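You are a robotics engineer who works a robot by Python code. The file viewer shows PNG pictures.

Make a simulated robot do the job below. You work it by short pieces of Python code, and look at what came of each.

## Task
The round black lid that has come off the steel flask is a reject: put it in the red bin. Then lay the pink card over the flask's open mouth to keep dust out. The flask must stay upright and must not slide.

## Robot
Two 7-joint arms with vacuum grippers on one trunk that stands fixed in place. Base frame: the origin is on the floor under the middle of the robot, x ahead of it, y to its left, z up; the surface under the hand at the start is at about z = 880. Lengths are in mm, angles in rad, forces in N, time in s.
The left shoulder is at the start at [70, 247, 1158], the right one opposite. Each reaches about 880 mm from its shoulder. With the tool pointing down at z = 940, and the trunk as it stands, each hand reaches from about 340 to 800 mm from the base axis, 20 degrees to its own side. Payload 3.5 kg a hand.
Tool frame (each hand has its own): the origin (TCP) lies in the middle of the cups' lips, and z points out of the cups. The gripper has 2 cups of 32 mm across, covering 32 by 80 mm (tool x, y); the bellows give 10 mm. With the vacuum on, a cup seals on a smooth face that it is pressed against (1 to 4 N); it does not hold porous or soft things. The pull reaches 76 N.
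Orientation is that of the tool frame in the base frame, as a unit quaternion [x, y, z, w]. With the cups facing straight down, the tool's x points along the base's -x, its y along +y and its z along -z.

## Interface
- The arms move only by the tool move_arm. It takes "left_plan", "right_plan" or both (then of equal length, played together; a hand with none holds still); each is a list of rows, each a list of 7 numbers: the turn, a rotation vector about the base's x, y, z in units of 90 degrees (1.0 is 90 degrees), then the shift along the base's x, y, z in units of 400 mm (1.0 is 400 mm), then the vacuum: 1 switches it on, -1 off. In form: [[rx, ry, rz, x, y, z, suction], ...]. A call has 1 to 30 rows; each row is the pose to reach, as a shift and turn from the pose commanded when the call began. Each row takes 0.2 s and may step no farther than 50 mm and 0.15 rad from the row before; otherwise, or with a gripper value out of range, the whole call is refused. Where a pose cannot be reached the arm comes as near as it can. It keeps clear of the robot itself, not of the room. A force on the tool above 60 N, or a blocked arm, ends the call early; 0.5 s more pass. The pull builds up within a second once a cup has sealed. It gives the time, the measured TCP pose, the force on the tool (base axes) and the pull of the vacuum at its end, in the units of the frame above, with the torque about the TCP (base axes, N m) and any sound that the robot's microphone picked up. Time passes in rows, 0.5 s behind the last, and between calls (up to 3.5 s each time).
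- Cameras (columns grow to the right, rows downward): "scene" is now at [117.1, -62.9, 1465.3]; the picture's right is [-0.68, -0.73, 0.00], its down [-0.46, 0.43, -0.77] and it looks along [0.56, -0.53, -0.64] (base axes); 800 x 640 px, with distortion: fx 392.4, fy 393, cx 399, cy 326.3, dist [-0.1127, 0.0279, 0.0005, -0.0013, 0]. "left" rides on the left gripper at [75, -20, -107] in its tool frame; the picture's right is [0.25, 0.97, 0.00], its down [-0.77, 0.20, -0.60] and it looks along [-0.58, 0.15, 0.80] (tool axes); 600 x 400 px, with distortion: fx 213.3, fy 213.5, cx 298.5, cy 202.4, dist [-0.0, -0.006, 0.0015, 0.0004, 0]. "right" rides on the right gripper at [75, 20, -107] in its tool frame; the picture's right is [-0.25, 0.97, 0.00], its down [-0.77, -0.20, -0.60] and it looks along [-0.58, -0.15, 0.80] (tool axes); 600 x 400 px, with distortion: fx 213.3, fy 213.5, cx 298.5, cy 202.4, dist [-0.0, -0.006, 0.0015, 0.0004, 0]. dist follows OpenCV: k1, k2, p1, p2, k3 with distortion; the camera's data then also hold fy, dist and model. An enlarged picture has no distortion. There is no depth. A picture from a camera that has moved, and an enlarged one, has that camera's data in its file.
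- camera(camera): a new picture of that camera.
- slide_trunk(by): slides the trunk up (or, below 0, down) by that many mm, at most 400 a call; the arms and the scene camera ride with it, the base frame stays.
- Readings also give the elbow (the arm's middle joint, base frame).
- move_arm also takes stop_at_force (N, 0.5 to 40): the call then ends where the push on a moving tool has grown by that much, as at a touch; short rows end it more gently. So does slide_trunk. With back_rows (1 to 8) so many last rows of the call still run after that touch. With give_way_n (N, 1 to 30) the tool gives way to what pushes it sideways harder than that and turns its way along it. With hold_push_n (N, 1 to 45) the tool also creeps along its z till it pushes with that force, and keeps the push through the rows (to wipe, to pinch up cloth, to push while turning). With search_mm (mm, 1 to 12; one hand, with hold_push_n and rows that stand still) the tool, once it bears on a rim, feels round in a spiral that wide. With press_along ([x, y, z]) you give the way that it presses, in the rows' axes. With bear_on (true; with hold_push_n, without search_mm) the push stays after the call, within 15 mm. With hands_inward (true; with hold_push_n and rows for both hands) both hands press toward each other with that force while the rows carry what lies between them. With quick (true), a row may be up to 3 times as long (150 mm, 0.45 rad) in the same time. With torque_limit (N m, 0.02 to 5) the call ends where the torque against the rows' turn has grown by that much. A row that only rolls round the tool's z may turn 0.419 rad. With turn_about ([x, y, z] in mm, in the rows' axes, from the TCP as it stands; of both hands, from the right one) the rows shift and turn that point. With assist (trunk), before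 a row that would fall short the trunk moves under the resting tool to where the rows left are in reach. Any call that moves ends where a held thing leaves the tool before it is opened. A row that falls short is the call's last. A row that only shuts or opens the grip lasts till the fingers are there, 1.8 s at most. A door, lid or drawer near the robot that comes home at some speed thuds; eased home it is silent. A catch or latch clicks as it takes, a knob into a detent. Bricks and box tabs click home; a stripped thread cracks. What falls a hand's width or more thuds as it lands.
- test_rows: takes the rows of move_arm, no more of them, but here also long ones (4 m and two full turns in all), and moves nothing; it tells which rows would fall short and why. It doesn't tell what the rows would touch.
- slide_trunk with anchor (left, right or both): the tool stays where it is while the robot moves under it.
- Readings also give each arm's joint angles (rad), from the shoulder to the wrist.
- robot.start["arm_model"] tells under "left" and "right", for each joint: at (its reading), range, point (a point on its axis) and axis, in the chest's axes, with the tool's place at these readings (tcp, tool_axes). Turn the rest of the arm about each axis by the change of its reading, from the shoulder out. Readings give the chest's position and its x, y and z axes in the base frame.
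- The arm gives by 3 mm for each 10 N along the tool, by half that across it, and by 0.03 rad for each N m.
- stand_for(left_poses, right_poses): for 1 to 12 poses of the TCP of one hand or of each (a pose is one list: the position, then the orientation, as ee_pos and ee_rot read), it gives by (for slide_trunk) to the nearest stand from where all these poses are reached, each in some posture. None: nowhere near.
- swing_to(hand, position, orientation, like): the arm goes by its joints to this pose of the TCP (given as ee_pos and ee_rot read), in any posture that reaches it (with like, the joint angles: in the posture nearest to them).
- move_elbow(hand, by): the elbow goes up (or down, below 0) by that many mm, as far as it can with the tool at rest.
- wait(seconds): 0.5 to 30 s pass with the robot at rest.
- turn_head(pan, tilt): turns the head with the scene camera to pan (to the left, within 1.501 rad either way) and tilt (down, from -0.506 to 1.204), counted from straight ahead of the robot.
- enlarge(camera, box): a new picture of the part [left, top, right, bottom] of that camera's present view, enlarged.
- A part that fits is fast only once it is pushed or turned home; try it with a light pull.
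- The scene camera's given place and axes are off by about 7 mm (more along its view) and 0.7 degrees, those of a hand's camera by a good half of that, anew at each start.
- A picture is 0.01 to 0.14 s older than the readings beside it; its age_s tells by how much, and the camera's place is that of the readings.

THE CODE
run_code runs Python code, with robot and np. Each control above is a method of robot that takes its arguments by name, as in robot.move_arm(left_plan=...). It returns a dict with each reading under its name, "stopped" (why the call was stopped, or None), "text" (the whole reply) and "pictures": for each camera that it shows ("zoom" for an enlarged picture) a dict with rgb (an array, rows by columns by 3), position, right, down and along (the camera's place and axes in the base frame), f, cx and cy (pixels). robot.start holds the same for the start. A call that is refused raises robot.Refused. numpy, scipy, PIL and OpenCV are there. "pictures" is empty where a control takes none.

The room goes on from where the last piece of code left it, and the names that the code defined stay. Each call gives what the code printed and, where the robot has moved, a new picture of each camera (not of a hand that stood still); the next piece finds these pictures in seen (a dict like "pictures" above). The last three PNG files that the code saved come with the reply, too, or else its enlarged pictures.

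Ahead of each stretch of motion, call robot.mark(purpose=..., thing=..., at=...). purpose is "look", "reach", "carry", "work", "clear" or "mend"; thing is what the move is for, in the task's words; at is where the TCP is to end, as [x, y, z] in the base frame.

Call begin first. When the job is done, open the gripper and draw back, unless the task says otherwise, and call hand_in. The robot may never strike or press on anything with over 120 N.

Request:
begin()

```text
The code runs in /workdir/runs/start0.
clock: 0.0
left_ee_pos: [454.5, -65.1, 1286.0]
left_ee_rot: [0.0, 1.0, 0.0, 0.0]
left_wrist_force: [0.0, 0.6, -0.8]
left_wrist_torque: [0.02, 0.02, 0.01]
left_pull: 0.0
left_joint angles: [2.789, -0.288, 0.815, 1.178, 0.906, -1.484, -0.052]
left_elbow: [205.4, 119.9, 1465.9]
right_ee_pos: [372.5, -513.5, 1269.3]
right_ee_rot: [0.0, 1.0, 0.0, 0.0]
right_wrist_force: [0.1, 0.3, 0.5]
right_wrist_torque: [-0.02, 0.0, 0.0]
right_pull: 0.0
right_joint angles: [2.934, 0.01, -0.981, 1.66, -0.672, -1.3, -0.318]
right_elbow: [159.2, -276.8, 1500.2]
trunk travel left (down, up): [-654.0, 186.0]
chest position: [0.7, 0.2, 1157.6]
chest axes: [[1.0, 0.0002, -0.0001], [-0.0002, 1.0, 0.0002], [0.0001, -0.0002, 1.0]]
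head pan, tilt: [-0.752, 0.688]
at 0 s; pictures: scene, right, left
```

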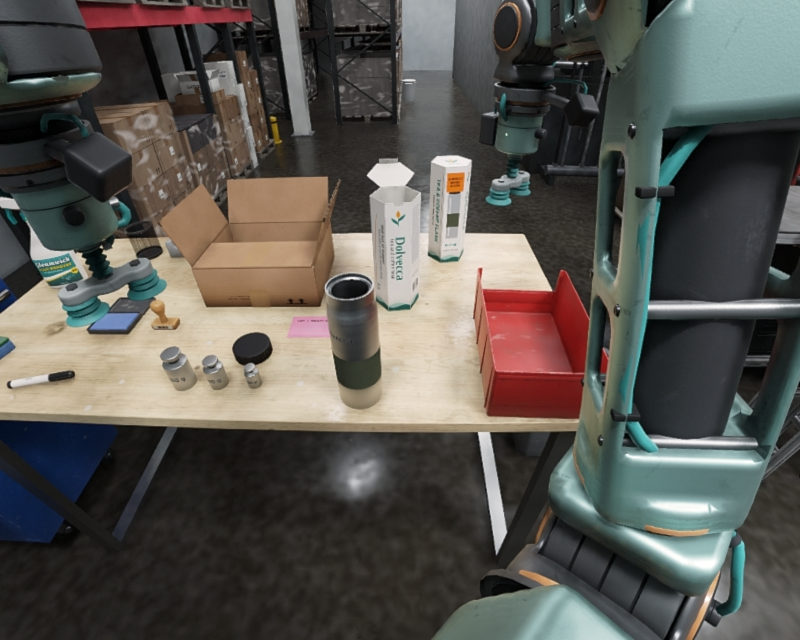

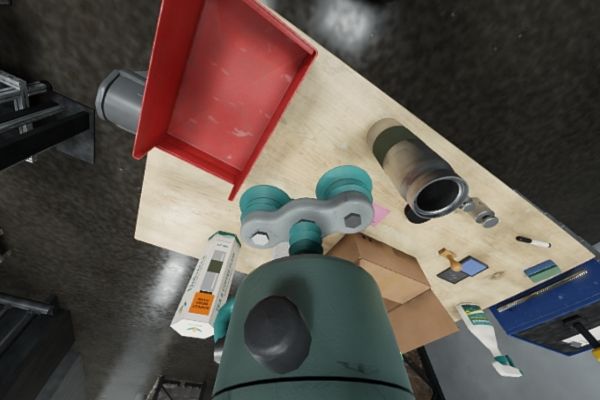

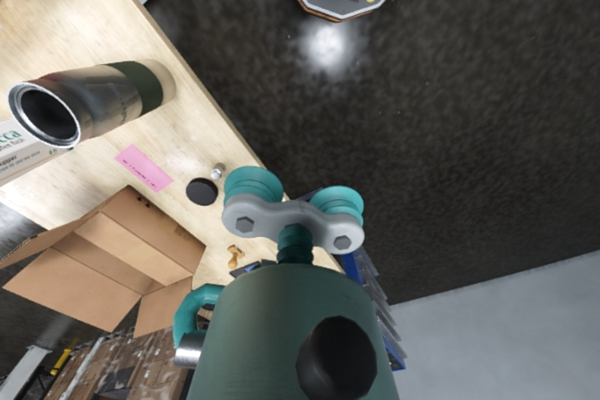

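```python
import numpy as np, cv2
from PIL import Image
S=robot.start
print(S.keys())
for k,p in S['pictures'].items():
    print(k,{a:(b if a!='rgb' else b.shape) for a,b in p.items()})
print(S['arm_model'])
z1=robot.enlarge(camera='scene',box=[200,260,400,420])
z2=robot.enlarge(camera='left',box=[100,120,250,220])
z3=robot.enlarge(camera='left',box=[0,40,190,167])
print(z1['text'])
print({a:(b if a!='rgb' else b.shape) for a,b in z1['pictures']['zoom'].items()})
```

```text
dict_keys(['stopped', 'text', 'clock', 'left_ee_pos', 'left_ee_rot', 'left_wrist_force', 'left_wrist_torque', 'left_pull', 'left_joint angles', 'left_elbow', 'right_ee_pos', 'right_ee_rot', 'right_wrist_force', 'right_wrist_torque', 'right_pull', 'right_joint angles', 'right_elbow', 'trunk travel left (down, up)', 'chest position', 'chest axes', 'head pan, tilt', 'pictures', 'arm_model'])
scene {'position': array([ 117.1,  -62.9, 1465.3]), 'right': array([-0.6835, -0.73  ,  0.    ]), 'down': array([-0.4637,  0.4342, -0.7723]), 'along': array([ 0.5638, -0.5279, -0.6352]), 'f': 392.4, 'cx': 399.0, 'cy': 326.3, 'fy': 393.0, 'dist': array([-0.1127,  0.0279,  0.0005, -0.0013,  0.    ]), 'model': 'radial', 'age_s': 0.033, 'rgb': (640, 800, 3)}
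right {'position': array([ 298.6, -495.4, 1376.9]), 'right': array([2.535e-01, 9.673e-01, 7.000e-04]), 'down': array([ 0.7702, -0.2023,  0.6048]), 'along': array([ 0.5852, -0.1529, -0.7964]), 'f': 213.3, 'cx': 298.5, 'cy': 202.4, 'fy': 213.5, 'dist': array([-0.    , -0.006 ,  0.0015,  0.0004,  0.    ]), 'model': 'radial', 'age_s': 0.035, 'rgb': (400, 600, 3)}
left {'position': array([ 378.5,  -85.6, 1392.6]), 'right': array([-2.535e-01,  9.673e-01, -6.000e-04]), 'down': array([0.7714, 0.2026, 0.6032]), 'along': array([ 0.5836,  0.1525, -0.7976]), 'f': 213.3, 'cx': 298.5, 'cy': 202.4, 'fy': 213.5, 'dist': array([-0.    , -0.006 ,  0.0015,  0.0004,  0.    ]), 'model': 'radial', 'age_s': 0.051, 'rgb': (400, 600, 3)}
{'left': {'at': [2.78834, -0.2885, 0.81559, 1.17792, 0.90652, -1.48318, -0.05271], 'range': [[-1.15192, 2.96706], [-0.40143, 2.56563], [-2.56563, 2.56563], [0.03491, 2.51327], [-1.46608, 1.46608], [-2.00713, 2.00713], [-3.00197, 3.00197]], 'point': [[69.9, 174.4, 0.1], [69.9, 246.9, 0.0], [105.4, 216.4, 96.4], [206.1, 123.6, 308.0], [376.5, -69.3, 325.1], [453.8, -65.2, 318.3], [453.8, -65.2, 263.3]], 'axis': [[0.0, -1.0, 0.0002], [-0.9383, 0.0001, 0.3458], [-0.3315, 0.2843, -0.8996], [0.7507, 0.6571, -0.069], [0.0875, 0.0047, 0.9962], [0.0529, -0.9986, 0.0001], [0.0, 0.0001, 1.0]], 'slides': [False, False, False, False, False, False, False], 'tcp': [453.8, -65.2, 128.3], 'tool_axes': [[-1.0, -0.0002, 0.0], [-0.0002, 1.0, -0.0001], [0.0, -0.0001, -1.0]]}, 'right': {'at': [2.93407, 0.0096, -0.98088, 1.65981, -0.67125, -1.30062, -0.318], 'range': [[-1.15192, 2.96706], [-0.40143, 2.56563], [-2.56563, 2.56563], [0.03491, 2.51327], [-1.46608, 1.46608], [-2.00713, 2.00713], [-3.00197, 3.00197]], 'point': [[69.9, -174.0, 0.1], [69.9, -246.5, 0.1], [91.9, -247.5, 105.0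], [160.3, -275.8, 345.9], [301.9, -490.0, 322.4], [373.0, -513.5, 301.6], [373.1, -513.5, 246.6]], 'axis': [[0.0, -1.0, 0.0002], [0.9786, 0.0, -0.2059], [0.2059, -0.0095, 0.9785], [0.8142, 0.5563, -0.1659], [-0.2534, 0.0834, -0.9638], [-0.3127, -0.9498, 0.0], [0.0002, -0.0001, -1.0]], 'slides': [False, False, False, False, False, False, False], 'tcp': [373.1, -513.5, 111.6], 'tool_axes': [[-1.0, 0.0, -0.0002], [0.0, 1.0, -0.0001], [0.0002, -0.0001, -1.0]]}}
3.87 times; it has an f, cx and cy of its own
{'position': array([ 117.1,  -62.9, 1465.3]), 'right': array([-0.6835, -0.73  ,  0.    ]), 'down': array([-0.4637,  0.4342, -0.7723]), 'along': array([ 0.5638, -0.5279, -0.6352]), 'f': 1519.2, 'cx': 795.9, 'cy': 265.2, 'age_s': 0.033, 'rgb': (640, 800, 3)}
at 0 s; pictures: 002_zoom.png, 003_zoom.png, 004_zoom.png
```

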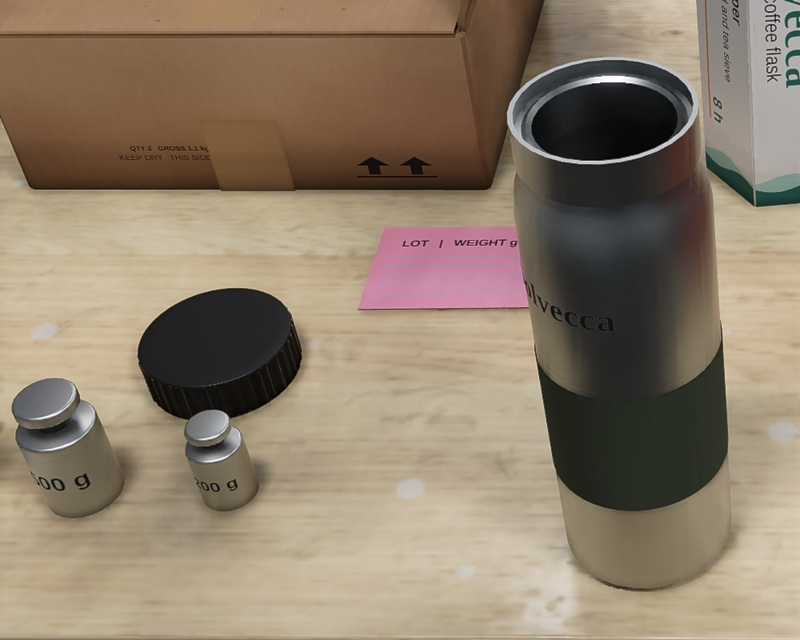

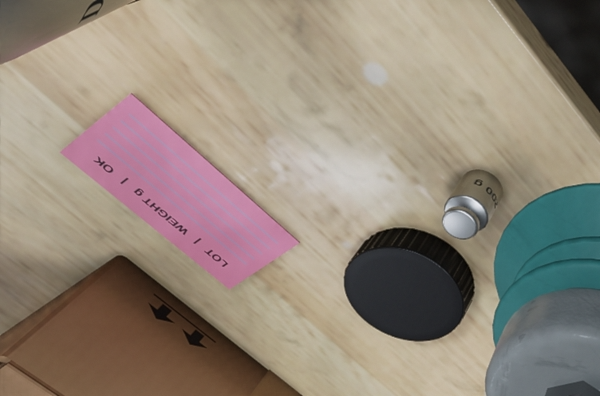

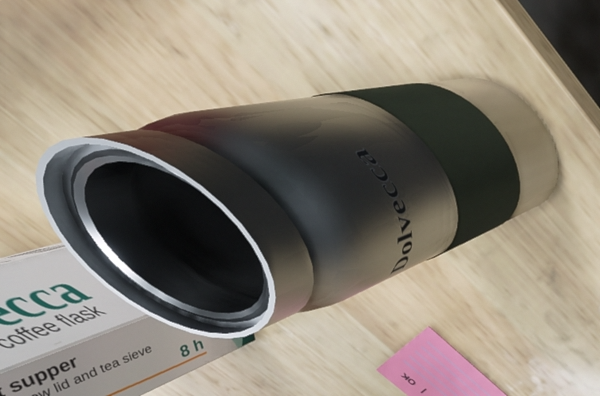

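```python
Z1=z1['pictures']['zoom'];Z2=z2['pictures']['zoom'];Z3=z3['pictures']['zoom']
def ray(p,u,v):
    fy=p.get('fy',p['f'])
    if 'dist' in p and p['dist'] is not None:
        K=np.array([[p['f'],0,p['cx']],[0,fy,p['cy']],[0,0,1.]])
        x,y=cv2.undistortPointsIter(np.array([[[u,v]]],float),K,np.array(p['dist'],float),None,None,(3,100,1e-9))[0,0]
    else:
        x=(u-p['cx'])/p['f'];y=(v-p['cy'])/fy
    d=np.array(p['along'])+x*np.array(p['right'])+y*np.array(p['down'])
    return np.array(p['position'],float),d/np.linalg.norm(d)
def onz(p,u,v,z):
    o,d=ray(p,u,v);return o+d*(z-o[2])/d[2]
def tri(*obs):
    A=np.zeros((3,3));b=np.zeros(3);R=[]
    for p,u,v in obs:
        o,d=ray(p,u,v);M=np.eye(3)-np.outer(d,d);A+=M;b+=M@o;R.append((o,M))
    x=np.linalg.solve(A,b);return x,[np.linalg.norm(M@(x-o)) for o,M in R]
def proj(p,X):
    X=np.atleast_2d(X)-np.array(p['position'])
    c=np.stack([X@np.array(p['right']),X@np.array(p['down']),X@np.array(p['along'])],1)
    K=np.array([[p['f'],0,p['cx']],[0,p.get('fy',p['f']),p['cy']],[0,0,1.]])
    return cv2.projectPoints(c,np.zeros(3),np.zeros(3),K,np.array(p.get('dist',np.zeros(5)),float))[0][:,0]
np.set_printoptions(precision=1,suppress=True)
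print('card corner',tri((Z1,359,309),(Z2,299,243)),tri((Z1,384,227),(Z2,231,289)))
for uv in [(299,243),(231,289),(61,152),(133,94)]: print(onz(Z2,*uv,880))
for uv in [(359,309),(384,227)]: print(onz(Z1,*uv,880))
print('lid',tri((Z1,216.5,338),(Z2,405,294)))
print('mouth',tri((Z1,603,110),(Z3,156,238)))
print('w200',tri((Z1,207,424),(Z2,460,223)))
z4=robot.enlarge(camera='right',box=[350,105,530,245]);Z4=z4['pictures']['zoom']
z5=robot.enlarge(camera='scene',box=[440,240,660,440]);Z5=z5['pictures']['zoom']
z6=robot.enlarge(camera='right',box=[100,0,400,220]);Z6=z6['pictures']['zoom']
```

```text
card corner (array([ 734.5, -318.2,  924. ]), [np.float64(3.5405138746652347), np.float64(3.540513874665301)]) (array([ 775.1, -360. ,  934.8]), [np.float64(3.0367944733540613), np.float64(3.036794473354086)])
[ 769.7 -344.4  880. ]
[ 824.7 -396.8  880. ]
[ 735.5 -491.1  880. ]
[ 680.  -436.7  880. ]
[ 782.1 -334.8  880. ]
[ 840.2 -386.9  880. ]
lid (array([ 746.4, -245.9,  939.7]), [np.float64(3.9504568177656396), np.float64(3.950456817765418)])
mouth (array([ 502.8, -329.2, 1160.2]), [np.float64(2.6187098518146956), np.float64(2.618709851814403)])
w200 (array([ 669.5, -207.2,  959.5]), [np.float64(3.233109909450765), np.float64(3.233109909450861)])
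at 0 s; pictures: 005_zoom.png, 006_zoom.png, 007_zoom.png
```

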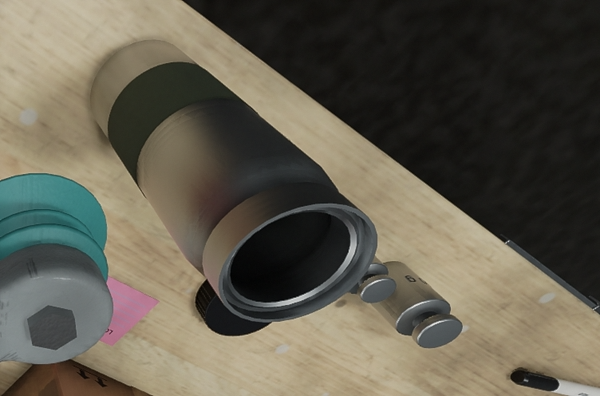

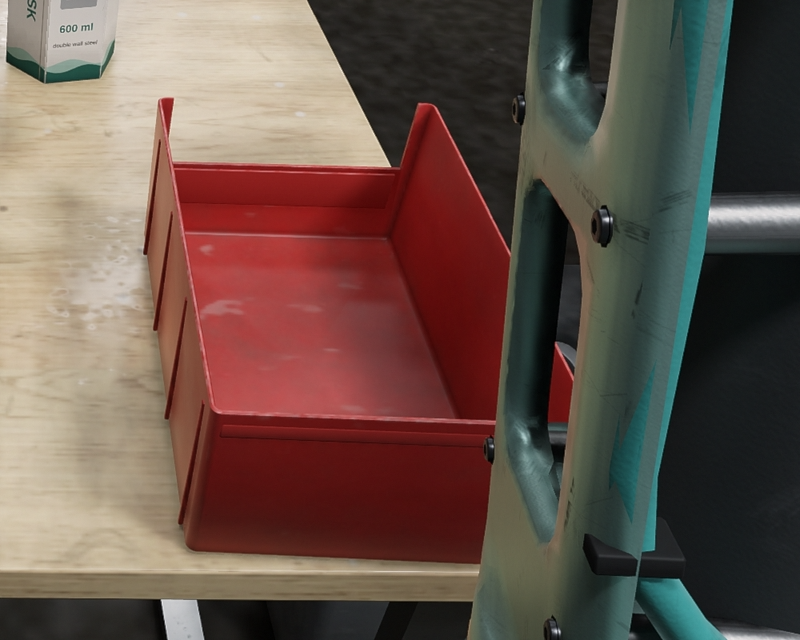

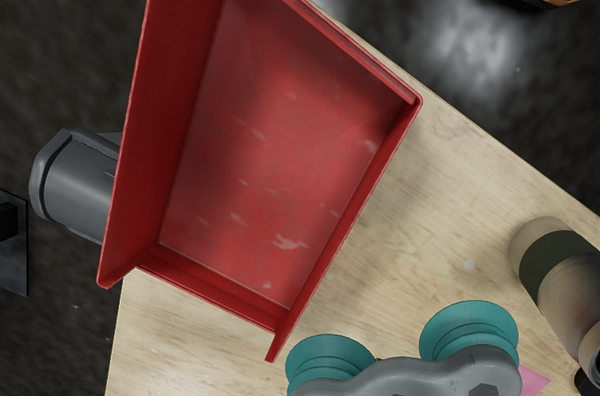

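```python
print('cardA',tri((Z2,299,243),(Z4,159,302)),tri((Z1,359,309),(Z4,159,302)))
print('cardB',tri((Z2,231,289),(Z4,112,346)),tri((Z1,384,227),(Z4,112,346)))
print('spot2',tri((Z1,781,432),(Z4,28,117)))
print('spot3',tri((Z1,45,330),(Z4,283,349)))
print('spot1',tri((Z1,410,489),(Z2,375,73)))
print('500',tri((Z1,45,399),(Z4,378,291)))
print('mouth',tri((Z3,156,238),(Z4,297,262)),tri((Z1,603,110),(Z4,297,262)))
print('bin tipL',tri((Z5,166,98),(Z6,270,361)))
print('bin tipR',tri((Z5,426,103),(Z6,102,287)))
print('bin nearL',tri((Z5,213,413),(Z6,421,100)))
print('bin floor far R',tri((Z5,389,237),(Z6,159,242)))
print('bin floor spot',tri((Z5,220,307),(Z6,289,242)))
a=robot.enlarge(camera='scene',box=[130,130,500,330])
b=robot.enlarge(camera='scene',box=[130,290,340,430])
```

```text
cardA (array([ 754.2, -334.7,  897.3]), [np.float64(1.932745896202549), np.float64(1.9327458962025346)]) (array([ 765.8, -330.1,  888.5]), [np.float64(4.4301032811356), np.float64(4.430103281135721)])
cardB (array([ 807. , -385.2,  897.1]), [np.float64(2.1546649233686077), np.float64(2.1546649233684914)]) (array([ 821.8, -381.2,  887.7]), [np.float64(5.630411323559828), np.float64(5.630411323559708)])
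spot2 (array([ 523.1, -438.8,  893.4]), [np.float64(5.79344996398596), np.float64(5.793449963985921)])
spot3 (array([ 876.6, -191.7,  885.2]), [np.float64(3.7561043815751836), np.float64(3.756104381575187)])
spot1 (array([ 608.3, -270. ,  916.8]), [np.float64(2.9211079412054515), np.float64(2.9211079412055216)])
500 (array([ 742.2, -157.1,  951. ]), [np.float64(2.8228000343212956), np.float64(2.8228000343209483)])
mouth (array([ 513. , -351.6, 1141.9]), [np.float64(1.146234625527216), np.float64(1.146234625527272)]) (array([ 523.5, -345.1, 1135.5]), [np.float64(4.680129187996074), np.float64(4.68012918799601)])
bin tipL (array([ 525.6, -696. , 1023.4]), [np.float64(7.466450025540631), np.float64(7.466450025540762)])
bin tipR (array([ 387.9, -802.4, 1040.4]), [np.float64(6.109321573715475), np.float64(6.109321573715401)])
bin nearL (array([ 321.9, -471.6, 1018. ]), [np.float64(5.555531792110091), np.float64(5.555531792110106)])
bin floor far R (array([ 383.4, -799. ,  928.2]), [np.float64(5.741683561630031), np.float64(5.741683561630037)])
bin floor spot (array([ 427.1, -652.4,  916.7]), [np.float64(6.326303371642885), np.float64(6.326303371642876)])
at 0 s; pictures: 008_zoom.png, 009_zoom.png
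```

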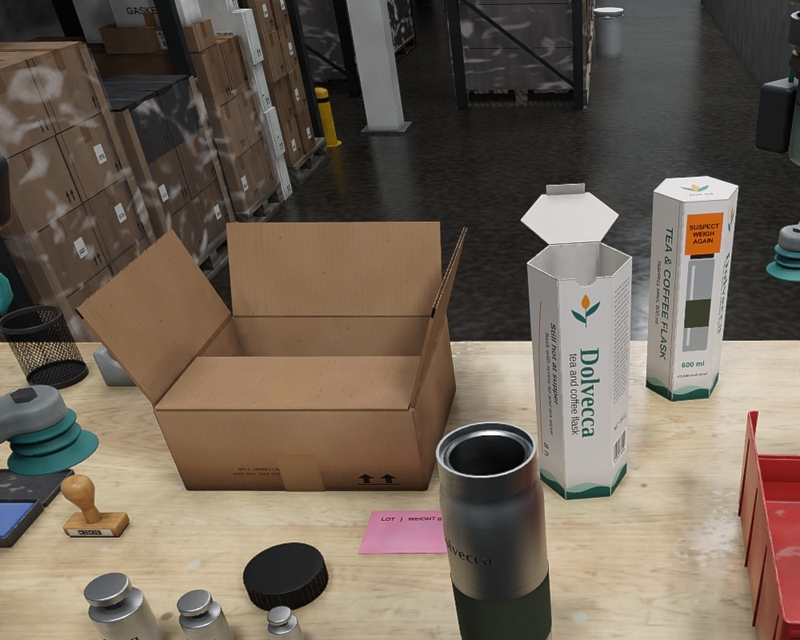

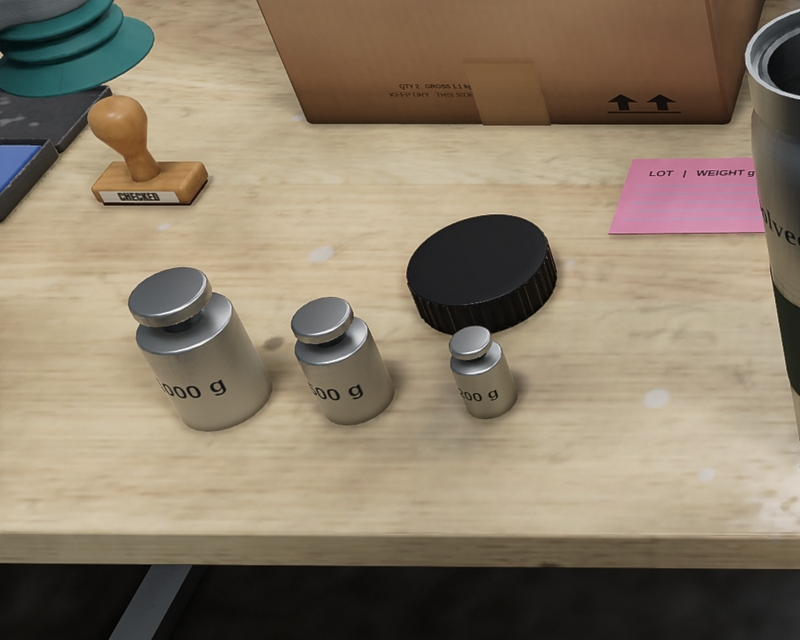

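```python
Z8=a['pictures']['zoom'];Z9=b['pictures']['zoom']
def zoom(cam,box): return robot.enlarge(camera=cam,box=box)['pictures']['zoom']
GL=zoom('scene',[45,240,180,348]);GR=zoom('scene',[445,125,579,232]);CR=zoom('right',[230,155,385,258])
for nm,pos in [('lid',[746,-255,912]),('lid2',[770,-255,912]),('card',[742,-412,890])]:
    from scipy.spatial.transform import Rotation as Rot
    for yaw in [-135,-90,-45,0,45,90,135]:
        q=(Rot.from_euler('z',yaw,degrees=True)*Rot.from_quat([0,1,0,0])).as_quat()
        r=robot.stand_for(right_poses=[list(pos)+list(q)])
        print(nm,yaw,r['text'])
```

```text
lid -135 by: None
lid -90 by: None
lid -45 by: None
lid 0 by: None
lid 45 by: None
lid 90 by: None
lid 135 by: None
lid2 -135 by: None
lid2 -90 by: None
lid2 -45 by: None
lid2 0 by: None
lid2 45 by: None
lid2 90 by: None
lid2 135 by: None
card -135 by: None
card -90 by: None
card -45 by: None
card 0 by: None
card 45 by: None
card 90 by: None
card 135 by: None
at 0 s; pictures: scene, 010_zoom.png, 011_zoom.png, 012_zoom.png
```

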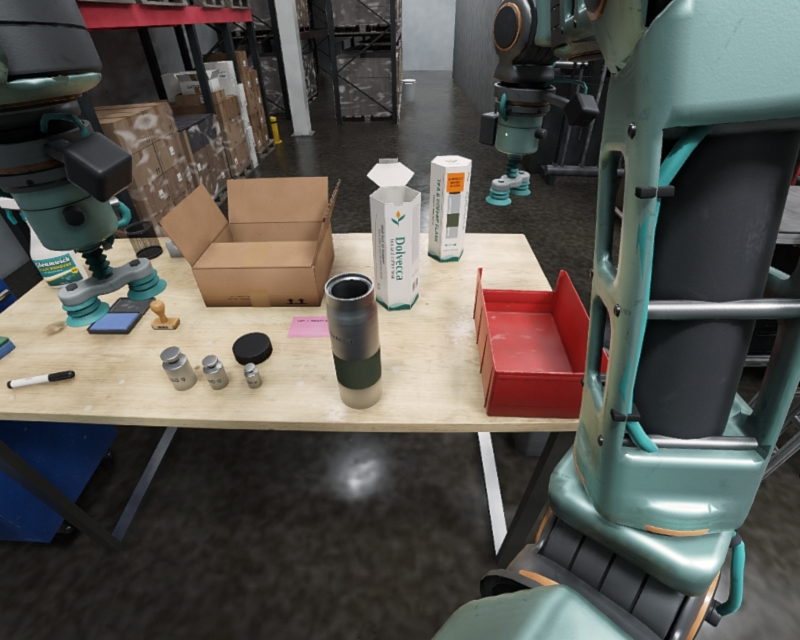

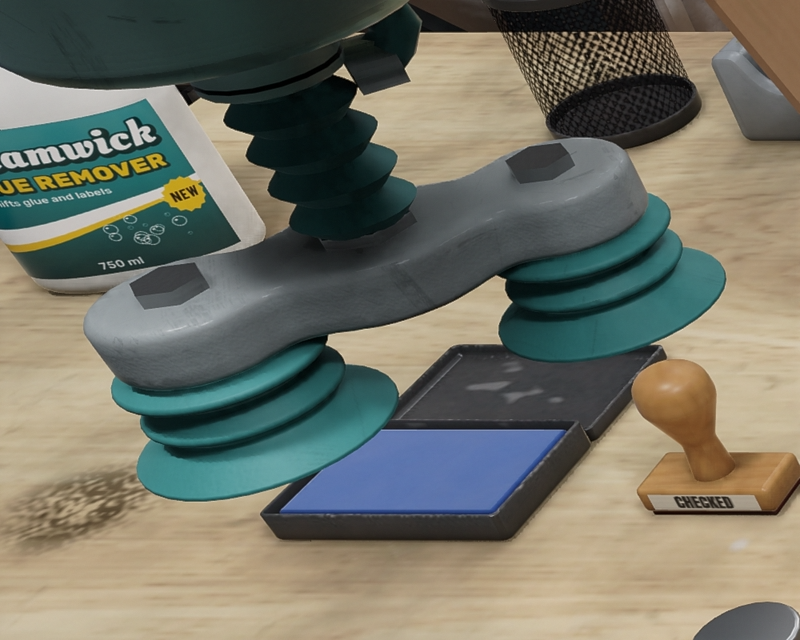

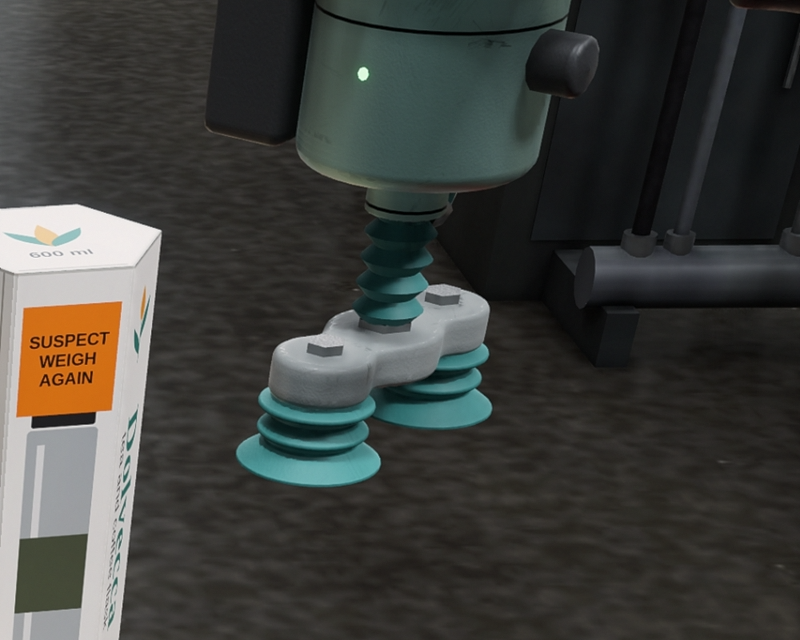

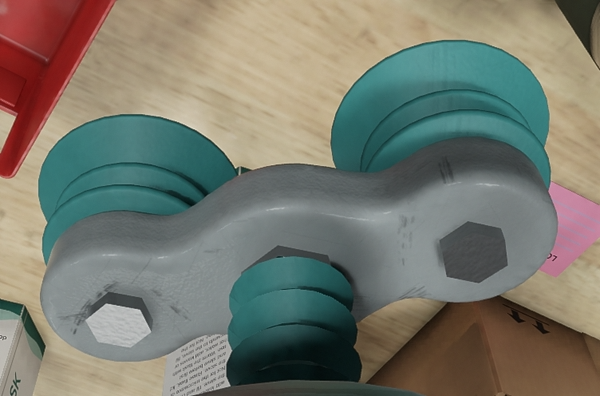

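```python
RD=Rot.from_quat([0,1,0,0])
def Rz(d): return Rot.from_euler('z',d,degrees=True)
cmdP=np.array(S['right_ee_pos'],float);cmdR=Rot.from_quat(S['right_ee_rot'])
def row(P,R,s,P0=None,R0=None):
    P0=cmdP if P0 is None else P0; R0=cmdR if R0 is None else R0
    return list((R*R0.inv()).as_rotvec()/(np.pi/2))+list((np.array(P)-P0)/400)+[s]
for pos in [[600,-255,912],[700,-255,912],[720,-255,912],[746,-255,912],[770,-255,912],[742,-412,890],[720,-400,890],[700,-400,890]]:
    r=robot.test_rows(right_plan=[row(pos,RD,-1)])
    print(pos,r['text'],robot.stand_for(right_poses=[list(pos)+[0,1,0,0]])['text'])
```

```text
[600, -255, 912] every row is in reach by: 0.0
[700, -255, 912] every row is in reach by: 0.0
[720, -255, 912] every row is in reach by: 0.0
[746, -255, 912] every row is in reach by: None
[770, -255, 912] right hand would fall short: row 1 (row 1: the arm is stretched; short by 12.0 mm and 0.0 rad; no clear posture reaches the last pose from here; it does with the tool turned by [0.367, -0.367, 0.0] rad about the base axes; with assist the robot looks for a place from which the rows are in reach) by: None
[742, -412, 890] right hand would fall short: row 1 (row 1: the arm is stretched; short by 5.0 mm and 0.0 rad; the last pose is in reach with the trunk moved by -50.0 mm; with assist the robot looks for a place from which the rows are in reach) by: None
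[720, -400, 890] every row is in reach by: None
[700, -400, 890] every row is in reach by: 0.0
at 0 s; pictures: scene
```

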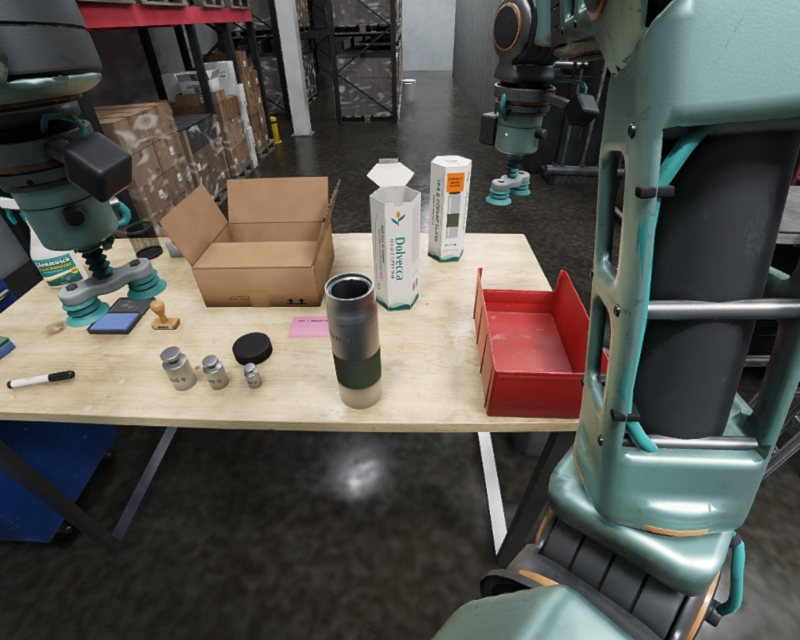

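```python
CL=zoom('left',[215,155,370,258])
def circ(c,r,R=None,n=72):
    t=np.linspace(0,2*np.pi,n,endpoint=False);P=np.stack([r*np.cos(t),r*np.sin(t),0*t],1)
    if R is not None:P=R.apply(P)
    return P+np.array(c)
def overlay(p,curves,name=None,col=(255,0,0)):
    im=p['rgb'].copy()
    for C in curves:
        for u,v in proj(p,C):
            if abs(u)<5000 and abs(v)<5000: cv2.circle(im,(int(round(u)),int(round(v))),1,col,-1)
    if name: Image.fromarray(im).save(name)
    return im
LP=np.array(S['left_ee_pos']);RP=np.array(S['right_ee_pos'])
cupsL=[circ(LP+[0,s*24,0],16) for s in(-1,1)];cupsR=[circ(RP+[0,s*24,0],16) for s in(-1,1)]
Image.fromarray(np.hstack([overlay(GL,cupsL),overlay(GR,cupsR)])).save('o1.png')
Image.fromarray(np.hstack([overlay(CL,cupsL),overlay(CR,cupsR)])).save('o2.png')
print(S['left_ee_rot'],S['right_ee_rot'],CL['position'],CR['position'])
```

```text
[0.0, 1.0, 0.0, 0.0] [0.0, 1.0, 0.0, 0.0] [ 378.5  -85.6 1392.6] [ 298.6 -495.4 1376.9]
at 0 s; pictures: o1.png, o2.png
```

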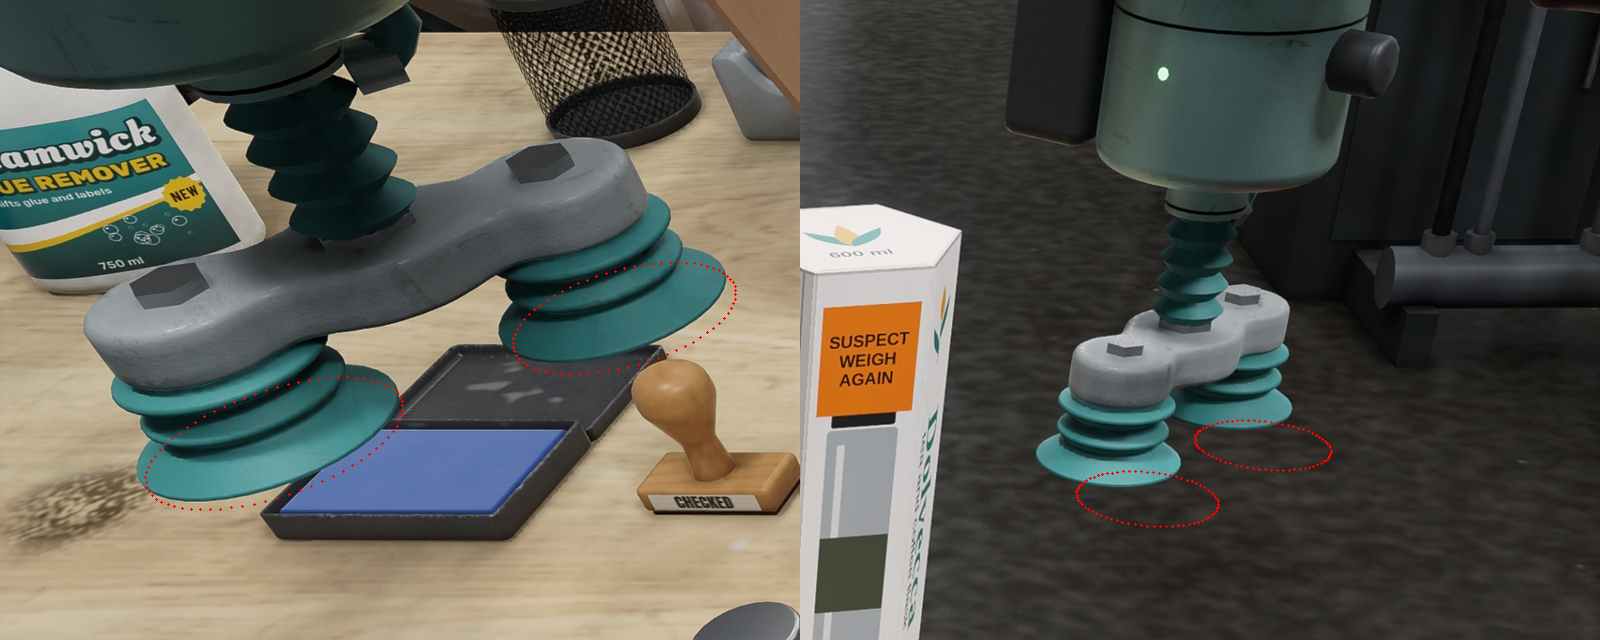

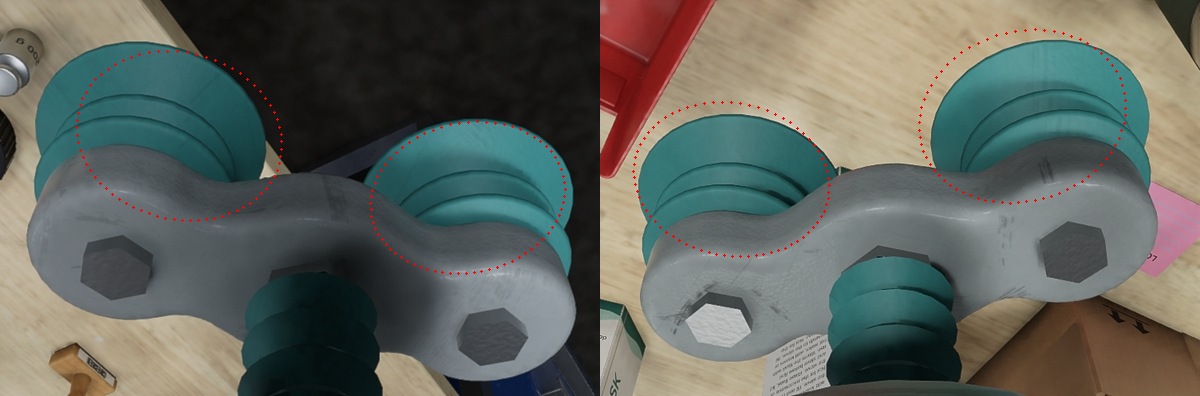

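```python
from scipy.optimize import least_squares
from scipy.ndimage import map_coordinates, gaussian_filter
def fix(p,c):
    A=np.stack([p['right'],p['down'],p['along']],1)
    B=A@Rot.from_rotvec(c[3:6]).as_matrix()
    q=dict(p);q['position']=np.array(p['position'])+A@c[:3];q['right'],q['down'],q['along']=B.T
    return q
def cres(p,c,r,uv,R=None):
    C=proj(p,circ(c,r,R,180));uv=np.array(uv,float)
    i=np.argmin(((uv[:,None]-C[None])**2).sum(2),1)
    T=C[(i+1)%180]-C[i-1];T/=np.linalg.norm(T,axis=1)[:,None]
    d=uv-C[i];return d[:,0]*T[:,1]-d[:,1]*T[:,0]
cupobs=[('scene',GL,LP+[0,24,0],[(137,468),(150,490),(200,500),(260,493),(330,466),(380,428),(398,395),(385,373),(355,365)]),
('scene',GL,LP+[0,-24,0],[(499,328),(512,351),(560,361),(620,354),(680,329),(715,299),(725,277),(712,255),(690,248)]),
('scene',GR,RP+[0,24,0],[(237,453),(250,471),(285,483),(320,486),(360,480),(380,463),(250,437)]),
('scene',GR,RP+[0,-24,0],[(492,408),(480,422),(435,429),(390,423),(482,394)]),
('left',CL,LP+[0,-24,0],[(36,125),(48,83),(90,50),(140,42),(200,57),(245,95),(266,145),(261,173)]),
('left',CL,LP+[0,24,0],[(368,180),(390,147),(430,125),(475,119),(525,130),(560,158),(573,195)]),
('right',CR,RP+[0,-24,0],[(38,188),(50,153),(85,125),(135,114),(185,123),(220,147),(236,168)]),
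('right',CR,RP+[0,24,0],[(331,142),(347,97),(390,58),(450,40),(505,52),(538,82),(549,120)])]
pts={'cA':[('scene',Z1,359,309),('left',Z2,299,243),('right',Z4,159,302)],
'cB':[('scene',Z1,384,227),('left',Z2,231,289),('right',Z4,112,346)],
's2':[('scene',Z1,781,432),('right',Z4,28,117)],
's3':[('scene',Z1,45,330),('right',Z4,283,349)],
's1':[('scene',Z1,410,489),('left',Z2,375,73)],
'boxc':[('scene',Z1,490,189),('left',Z2,120,254)],
'w500':[('scene',Z1,45,399),('right',Z4,378,291)],
'w200':[('scene',Z1,207,424),('left',Z2,460,223)],
'w1000':[('scene',Z9,168,292),('right',Z4,439,332)],
'tipL':[('scene',Z5,166,98),('right',Z6,270,361)],
'tipR':[('scene',Z5,426,103),('right',Z6,102,287)],
'nearL':[('scene',Z5,213,413),('right',Z6,421,100)],
'flR':[('scene',Z5,389,237),('right',Z6,159,242)],
'flspot':[('scene',Z5,206,248),('right',Z6,267,285)]}
ontable=['cA','cB','s1','s2','s3']
rimobs=[('scene',Z1,[(508,118),(525,82),(570,61),(615,57),(670,69),(699,103),(680,139),(640,158),(590,163),(535,149)]),
('left',Z3,[(37,175),(48,149),(85,137),(150,149),(215,187),(260,240),(276,293),(262,328),(225,338),(160,322),(90,276),(50,222)]),
('right',Z4,[(218,285),(232,247),(275,214),(325,203),(362,213),(377,238),(360,279),(315,311),(265,321),(230,309)])]
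names=list(pts);cams=['scene','left','right']
def res(x):
    C={k:x[6*i:6*i+6] for i,k in enumerate(cams)};r=[]
    r+=list(C['scene']/[5,5,8,.01,.01,.01])+list(C['left']/[3,3,4,.006,.006,.006])+list(C['right']/[3,3,4,.006,.006,.006])
    zt=x[18];rim=x[19:23];X=x[23:].reshape(-1,3)
    for k,p,c,uv in cupobs: r+=list(cres(fix(p,C[k]),c,16,uv)/5)
    for k,p,uv in rimobs: r+=list(cres(fix(p,C[k]),rim[:3],rim[3],uv)/1.5)
    for n,Xi in zip(names,X):
        for k,p,u,v in pts[n]: r+=list((proj(fix(p,C[k]),Xi)[0]-[u,v])/(1 if n in ontable else 2))
        if n in ontable: r.append((Xi[2]-zt)/.5)
    return np.array(r)
x0=np.r_[np.zeros(18),890,515,-350,1140,35,np.concatenate([tri(*[o[1:] for o in pts[n]])[0] for n in names])]
sol=least_squares(res,x0,x_scale='jac');x=sol.x
sd=np.sqrt(np.diag(np.linalg.inv(sol.jac.T@sol.jac)))
CAL={k:x[6*i:6*i+6] for i,k in enumerate(cams)}
for k in cams:print(k,CAL[k][:3],np.degrees(CAL[k][3:]).round(2).tolist())
print('cost',sol.cost,len(sol.fun),'table',x[18],sd[18],'rim',x[19:23],sd[19:23])
for n,Xi in zip(names,x[23:].reshape(-1,3)):print(n,Xi)
zt=x[18];rim=x[19:23].copy()
card=np.array([onz(fix(Z2,CAL['left']),*uv,zt) for uv in [(299,243),(231,289),(61,152),(133,94)]]);print(card,np.linalg.norm(card-np.roll(card,1,0),axis=1))
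lidobs=[('scene',Z1,[(138,350),(155,317),(195,294),(235,288),(275,297),(295,322),(280,356),(240,380),(195,387),(155,377)]),('left',Z2,[(345,280),(357,256),(385,247),(425,257),(455,282),(466,310),(452,334),(422,341),(380,329),(353,305)])]
s2=least_squares(lambda y:np.concatenate([cres(fix(p,CAL[k]),y[:3],y[3],uv) for k,p,uv in lidobs]),[760,-255,912,37]);print('lid',s2.x,s2.fun)
```

```text
scene [-0.   0.8 -5.5] [-0.9, 0.59, 0.88]
left [1.1 0.2 9.6] [0.23, 0.44, 0.19]
right [-2.1 -1.6  2.6] [0.14, -0.03, 0.25]
cost 36.282497119373005 174 table 877.9358516682172 2.9136493648294426 rim [ 522.7 -348.9 1129.4   37.6] [1.  0.7 0.9 0.2]
cA [ 765.  -332.6  878. ]
cB [ 819.3 -384.2  877.9]
s2 [ 521.8 -440.6  877.9]
s3 [ 875.3 -194.1  877.9]
s1 [ 625.7 -277.3  878. ]
boxc [ 806.9 -455.5  877.1]
w500 [ 742.6 -158.2  943.4]
w200 [ 686.8 -210.3  929.1]
w1000 [ 795.5 -105.   960.2]
tipL [ 524.4 -707.1 1004.9]
tipR [ 388.6 -837.5 1003.8]
nearL [ 317.4 -473.6 1002.1]
flR [ 381.2 -827.3  889.2]
flspot [ 476.4 -721.1  883.2]
[[ 765.5 -332.8  877.9]
 [ 818.9 -383.7  877.9]
 [ 731.6 -476.2  877.9]
 [ 677.5 -423.6  877.9]] [126.4  73.8 127.2  75.5]
lid [ 778.3 -255.   897.6   40.8] [-0.5 -1.8 -1.2  0.3  0.6 -2.6 -2.2 -0.3  1.9  2.3  1.3  0.1  0.1  1.2
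  0.7 -2.1 -1.7  0.9  2.4  2. ]
at 0 s; pictures: none, as the robot has not moved
```

```python
F8=fix(Z8,CAL['scene']);SL=fix(S['pictures']['left'],CAL['left']);SR=fix(S['pictures']['right'],CAL['right']);SS=fix(S['pictures']['scene'],CAL['scene'])
def height(p,base,u,v):
    o,d=ray(p,u,v);t=np.dot(base[:2]-o[:2],d[:2])/np.dot(d[:2],d[:2]);return o+t*d
hb=[onz(F8,*uv,zt) for uv in [(541,481),(566,499),(611,496),(627,474)]];print('hex base',np.array(hb))
print('hex top',height(F8,hb[1],559,281),height(F8,hb[2],614,278))
hb2=[onz(F8,*uv,zt) for uv in [(646,387),(672,400),(709,398),(719,383)]];print('hex2 base',np.array(hb2),height(F8,hb2[1],686,202))
cb=[onz(F8,*uv,zt) for uv in [(187,489),(428,491),(456,387)]];print('carton',np.array(cb),height(F8,cb[0],155,409),height(F8,cb[1],414,409))
print('flap',tri((F8,435,310),(SL,0,265)),tri((F8,467,228),(SL,0,265)))
print(robot.test_rows(right_plan=[row([700,-255,1000],RD,-1)]).keys())
L1=zoom('left',[0,110,260,340]);R1=zoom('right',[150,215,470,400]);T1=zoom('scene',[460,0,640,144])
```

```text
hex base [[ 722.6 -566.7  877.9]
 [ 674.5 -564.1  877.9]
 [ 640.6 -606.9  877.9]
 [ 658.  -653.2  877.9]]
hex top [ 675.  -563.5 1149.7] [ 641.3 -606.3 1150.2]
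hex2 base [[ 786.2 -827.4  877.9]
 [ 735.7 -827.   877.9]
 [ 702.3 -868.6  877.9]
 [ 718.9 -912.   877.9]] [ 736.2 -826.5 1151.1]
carton [[1015.2 -245.8  877.9]
 [ 804.1 -454.8  877.9]
 [ 980.9 -630.3  877.9]] [1015.  -247.   991.6] [ 804.2 -454.7  994.2]
flap (array([ 739.6, -450.5, 1163.3]), [np.float64(27.258812444443937), np.float64(27.258812444444057)]) (array([ 959. , -659.4, 1091.1]), [np.float64(14.409837233823803), np.float64(14.409837233823446)])
dict_keys(['stopped', 'text', 'every row is in reach', 'pictures'])
at 0 s; pictures: scene, 054_zoom.png, 055_zoom.png, 056_zoom.png
```

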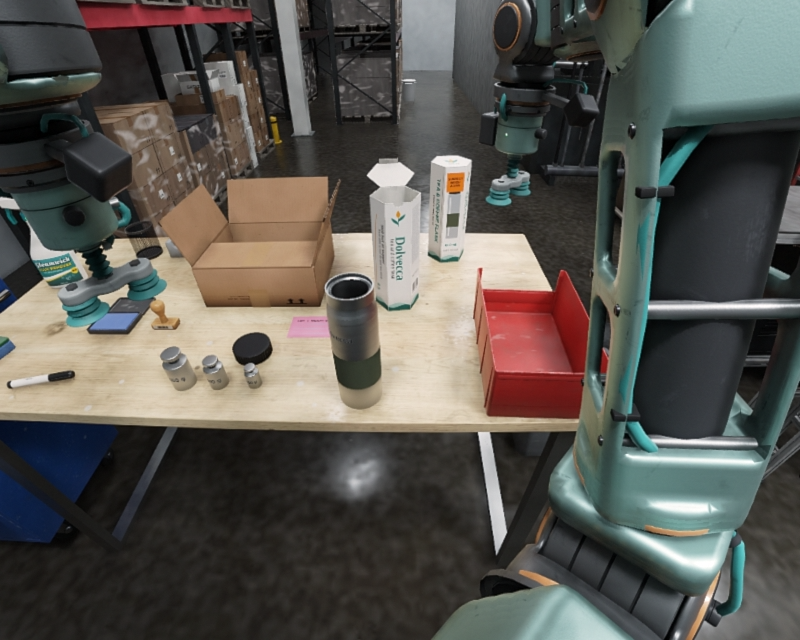

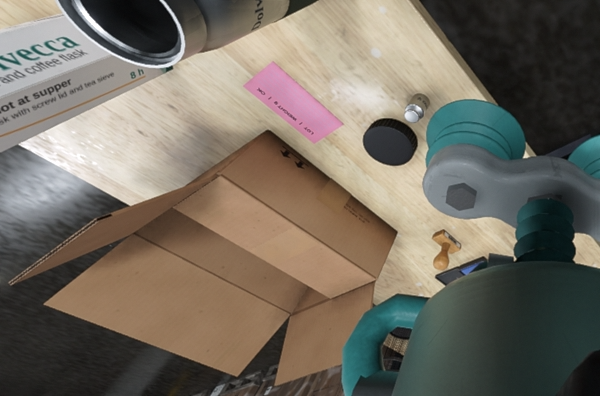

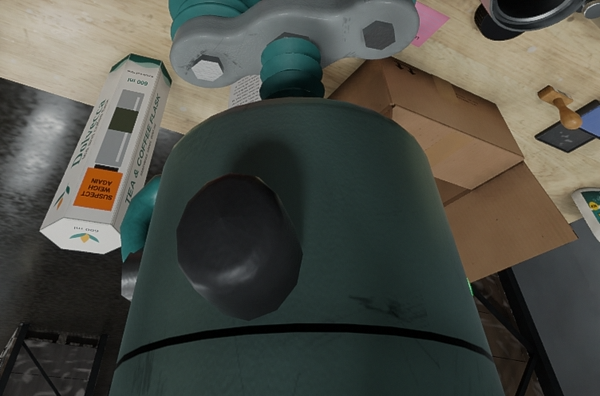

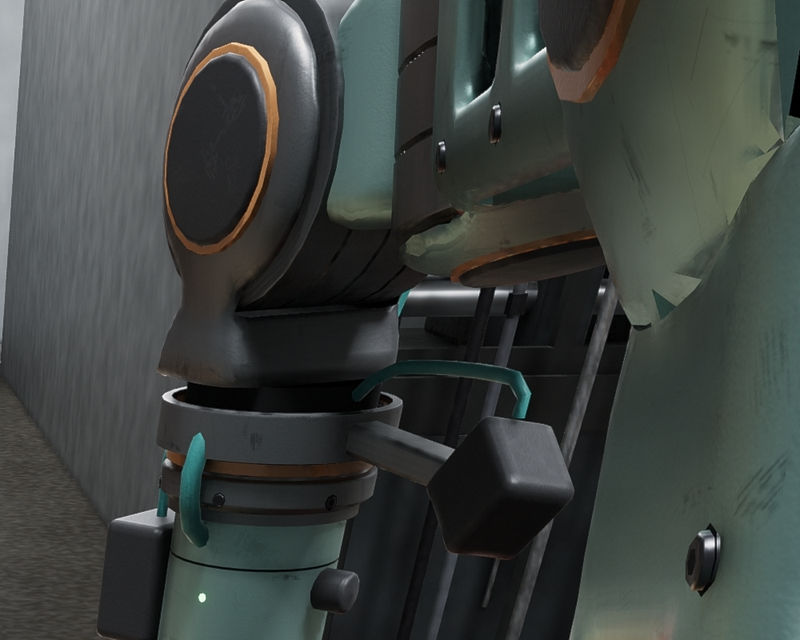

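```python
AM=S['arm_model']
CH=np.array(S['chest position'],float)
def fk(q,dz=0,side='right'):
    m=AM[side];R=np.eye(3);t=np.zeros(3);P=[];Ax=[];Rs=[]
    for i in range(7):
        p=np.array(m['point'][i]);a=np.array(m['axis'][i]);a=a/np.linalg.norm(a)
        P.append(R@p+t);Ax.append(R@a)
        Ri=cv2.Rodrigues(a*(q[i]-m['at'][i]))[0]
        t=t+R@(p-Ri@p);R=R@Ri;Rs.append(R)
    o=CH+[0,0,dz]
    return dict(P=np.array(P)+o,A=np.array(Ax),tcp=R@np.array(m['tcp'])+t+o,R=R@np.array(m['tool_axes']).T,Rs=Rs)
q0=np.array(AM['right']['at']);LIM=np.array(AM['right']['range'])
f=fk(np.zeros(7));print(f['P'],f['A'].round(2).tolist(),f['tcp'])
def dcyl(X,c,r,top):
    X=np.atleast_2d(X);h=np.linalg.norm(X[:,:2]-c[:2],axis=1)-r;v=X[:,2]-top
    return np.where((h>0)&(v>0),np.hypot(h,v),np.maximum(h,v))
HEX=np.array([692,-611.])
def axispts(f):
    s=np.linspace(0,1,14)[:,None];P=f['P']
    return np.vstack([P[1]+s*(P[3]-P[1]),P[3]+s*(P[4]-P[3]),P[4]+s*(P[5]-P[4]),P[5]+s*(f['tcp']-P[5])])
from scipy.optimize import minimize
def best(W,n=14,dzr=(-250,186),seed=0):
    # W: wrist point (joint 6), tool dir down
    out=[];rng=np.random.default_rng(seed)
    tcp,dirz=W
    for k in range(n):
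        y0=np.r_[1.3,0.3,0,0.7,0,-1,0,0.3]+rng.normal(size=8)*[.3,.3,1.2,.2,.4,.6,.6,0]
        F=lambda y:fk(np.r_[y[:6],0],y[6]*100)
        def eq(y):
            f=F(y);return np.r_[(f['tcp']-tcp)/100,(f['R'][:,2]-dirz)[:2]]
        def iq(y):
            f=F(y);X=axispts(f);return np.r_[np.r_[dcyl(X,rim,41,1130),dcyl(X,HEX,51,1150)]/100-y[7],-f['R'][2,2]-.3]
        r=minimize(lambda y:-y[7],y0,method='SLSQP',constraints=[{'type':'eq','fun':eq},{'type':'ineq','fun':iq}],bounds=[tuple(l) for l in LIM[:6]]+[(dzr[0]/100,dzr[1]/100),(-1,3)],options=dict(maxiter=80))
        if r.success and not any(np.linalg.norm(r.x-o)<.2 for o in out): out.append(r.x)
    out.sort(key=lambda y:-y[7])
    for y in out[:4]:
        f=fk(np.r_[y[:6],0],y[6]*100);print('  clr %.0f dz %.0f'%(y[7]*100,y[6]*100),y[:6].round(2).tolist(),'elb',f['P'][3],'j5',f['P'][4])
    return out
print('lid');o=best((np.array([735,-255,896]),np.array([0,0,-1])))
print('card');o=best((np.array([681,-417,877]),np.array([0,0,-1])))
```

```text
[[  70.6 -173.8 1157.7]
 [  70.6 -246.3 1157.7]
 [  70.7 -246.3 1050.5]
 [  39.5 -246.4  800.5]
 [  70.6 -246.5  544.5]
 [  70.6 -246.6  466.8]
 [  70.7 -246.6  411.8]] [[0.0, -1.0, 0.0], [-1.0, 0.0, -0.0], [0.0, -0.0, -1.0], [0.0, 1.0, -0.0], [-1.0, 0.0, -0.0], [-0.0, -1.0, 0.0], [0.0, -0.0, -1.0]] [  70.6 -246.6  276.8]
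lid
  clr 99 dz -59 [1.61, -0.08, 0.09, 0.1, 0.94, -1.46] elb [ 427.5 -216.1 1080.6] j5 [ 684.2 -196.8 1094.7]
card
  clr 36 dz 98 [1.6, 0.21, -0.42, 0.66, -0.64, -0.83] elb [ 417.8 -333.7 1235.4] j5 [ 625.8 -432.7 1119.5]
  clr 30 dz 95 [1.66, 0.31, 0.17, 0.77, 0.31, -0.86] elb [ 413.8 -350.2 1252.9] j5 [ 630.2 -387.  1117.7]
at 0 s; pictures: none, as the robot has not moved
```

```python
def opt(tcp,dirz,y0,dzr=(-250,186),pr=True):
    F=lambda y:fk(np.r_[y[:6],0],y[6]*100)
    def eq(y):
        f=F(y);return np.r_[(f['tcp']-tcp)/100,(f['R'][:,2]-dirz)[:2]]
    def iq(y):
        f=F(y);X=axispts(f);return np.r_[np.r_[dcyl(X,rim,41,1130),dcyl(X,HEX,51,1150)]/100-y[7]]
    r=minimize(lambda y:-y[7],np.r_[y0,0.2],method='SLSQP',constraints=[{'type':'eq','fun':eq},{'type':'ineq','fun':iq}],bounds=[tuple(l) for l in LIM[:6]]+[(dzr[0]/100,dzr[1]/100),(-1,3)],options=dict(maxiter=200))
    y=r.x;f=F(y)
    if pr:print('  ',r.success,'clr %.0f dz %.0f'%(y[7]*100,y[6]*100),y[:6].round(2).tolist(),'elb',f['P'][3],'j5',f['P'][4])
    return y
rad=np.array([np.cos(np.radians(-15.6)),np.sin(np.radians(-15.6)),0]);lat=np.array([-rad[1],rad[0],0])
for lean in [0,5,10,15]:
    d=np.array([0,0,-1.])*np.cos(np.radians(lean))+lat*np.sin(np.radians(lean))
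    print('lean',lean)
    for y0 in [[1.5,0.7,1.4,0.7,0.0,-1.4,-.8],[1.5,0.5,0,0.3,-0.9,-1.4,-.8],[1.5,0.7,-1.4,0.7,-1.0,-1.4,-.8],[1.5,0.6,-.7,0.6,-0.9,-1.2,0]]:
        opt(np.array([681,-417,877]),d,y0)
```

```text
lean 0
   True clr 35 dz 79 [1.64, 0.2, -0.44, 0.71, -0.65, -0.83] elb [ 419.2 -330.3 1234.6] j5 [ 626.1 -432.8 1119.7]
   True clr 40 dz -53 [1.55, 0.39, -0.23, 0.03, -1.36, -1.32] elb [ 398.3 -387.4 1068.8] j5 [ 638.6 -479.3 1086. ]
   True clr 36 dz 97 [1.6, 0.21, -0.42, 0.66, -0.64, -0.83] elb [ 417.8 -333.7 1235.4] j5 [ 625.8 -432.7 1119.5]
   True clr 36 dz 97 [1.6, 0.21, -0.42, 0.66, -0.64, -0.83] elb [ 417.8 -333.7 1235.4] j5 [ 625.8 -432.7 1119.5]
lean 5
   True clr 51 dz -27 [1.51, 0.41, -0.22, 0.03, -1.33, -1.23] elb [ 392.9 -394.9 1079.6] j5 [ 631.3 -493.  1086.1]
   True clr 51 dz -37 [1.52, 0.41, -0.19, 0.03, -1.34, -1.27] elb [ 393.6 -394.8 1073.5] j5 [ 631.4 -494.  1083.3]
   True clr 40 dz 97 [1.56, 0.27, -0.4, 0.57, -0.77, -0.82] elb [ 411.4 -352.9 1222.3] j5 [ 622.  -457.2 1116.1]
   True clr 40 dz 97 [1.56, 0.27, -0.4, 0.57, -0.77, -0.82] elb [ 411.4 -352.9 1222.3] j5 [ 622.  -457.2 1116.1]
lean 10
   True clr 62 dz -95 [1.64, 0.44, -0.07, 0.14, -1.39, -1.35] elb [ 394.  -401.1 1055.2] j5 [ 626.6 -511.7 1068.3]
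   True clr 62 dz -35 [1.51, 0.44, -0.12, 0.06, -1.34, -1.24] elb [ 390.2 -401.5 1073.7] j5 [ 624.5 -508.9 1077. ]
   True clr 48 dz 95 [1.6, 0.32, -0.24, 0.65, -0.64, -0.85] elb [ 407.5 -367.2 1231.1] j5 [ 612.2 -467.1 1110.1]
   True clr 48 dz 95 [1.6, 0.32, -0.24, 0.65, -0.64, -0.85] elb [ 407.5 -367.2 1231.1] j5 [ 612.2 -467.1 1110.1]
lean 15
   True clr 73 dz -214 [1.96, 0.47, 0.03, 0.42, -1.17, -1.5] elb [ 378.  -406.8 1034.7] j5 [ 611.1 -516.2 1048.5]
   True clr 71 dz 15 [1.41, 0.46, -0.03, 0.04, -1.22, -1.19] elb [ 381.5 -404.9 1090.2] j5 [ 612.7 -517.8 1073. ]
   True clr 56 dz 81 [1.65, 0.39, -0.07, 0.73, -0.49, -0.89] elb [ 401.3 -384.9 1234.7] j5 [ 604.1 -475.5 1103.8]
   True clr 71 dz 15 [1.41, 0.46, -0.03, 0.04, -1.22, -1.19] elb [ 381.5 -404.9 1090.2] j5 [ 612.7 -517.8 1073. ]
at 0 s; pictures: none, as the robot has not moved
```

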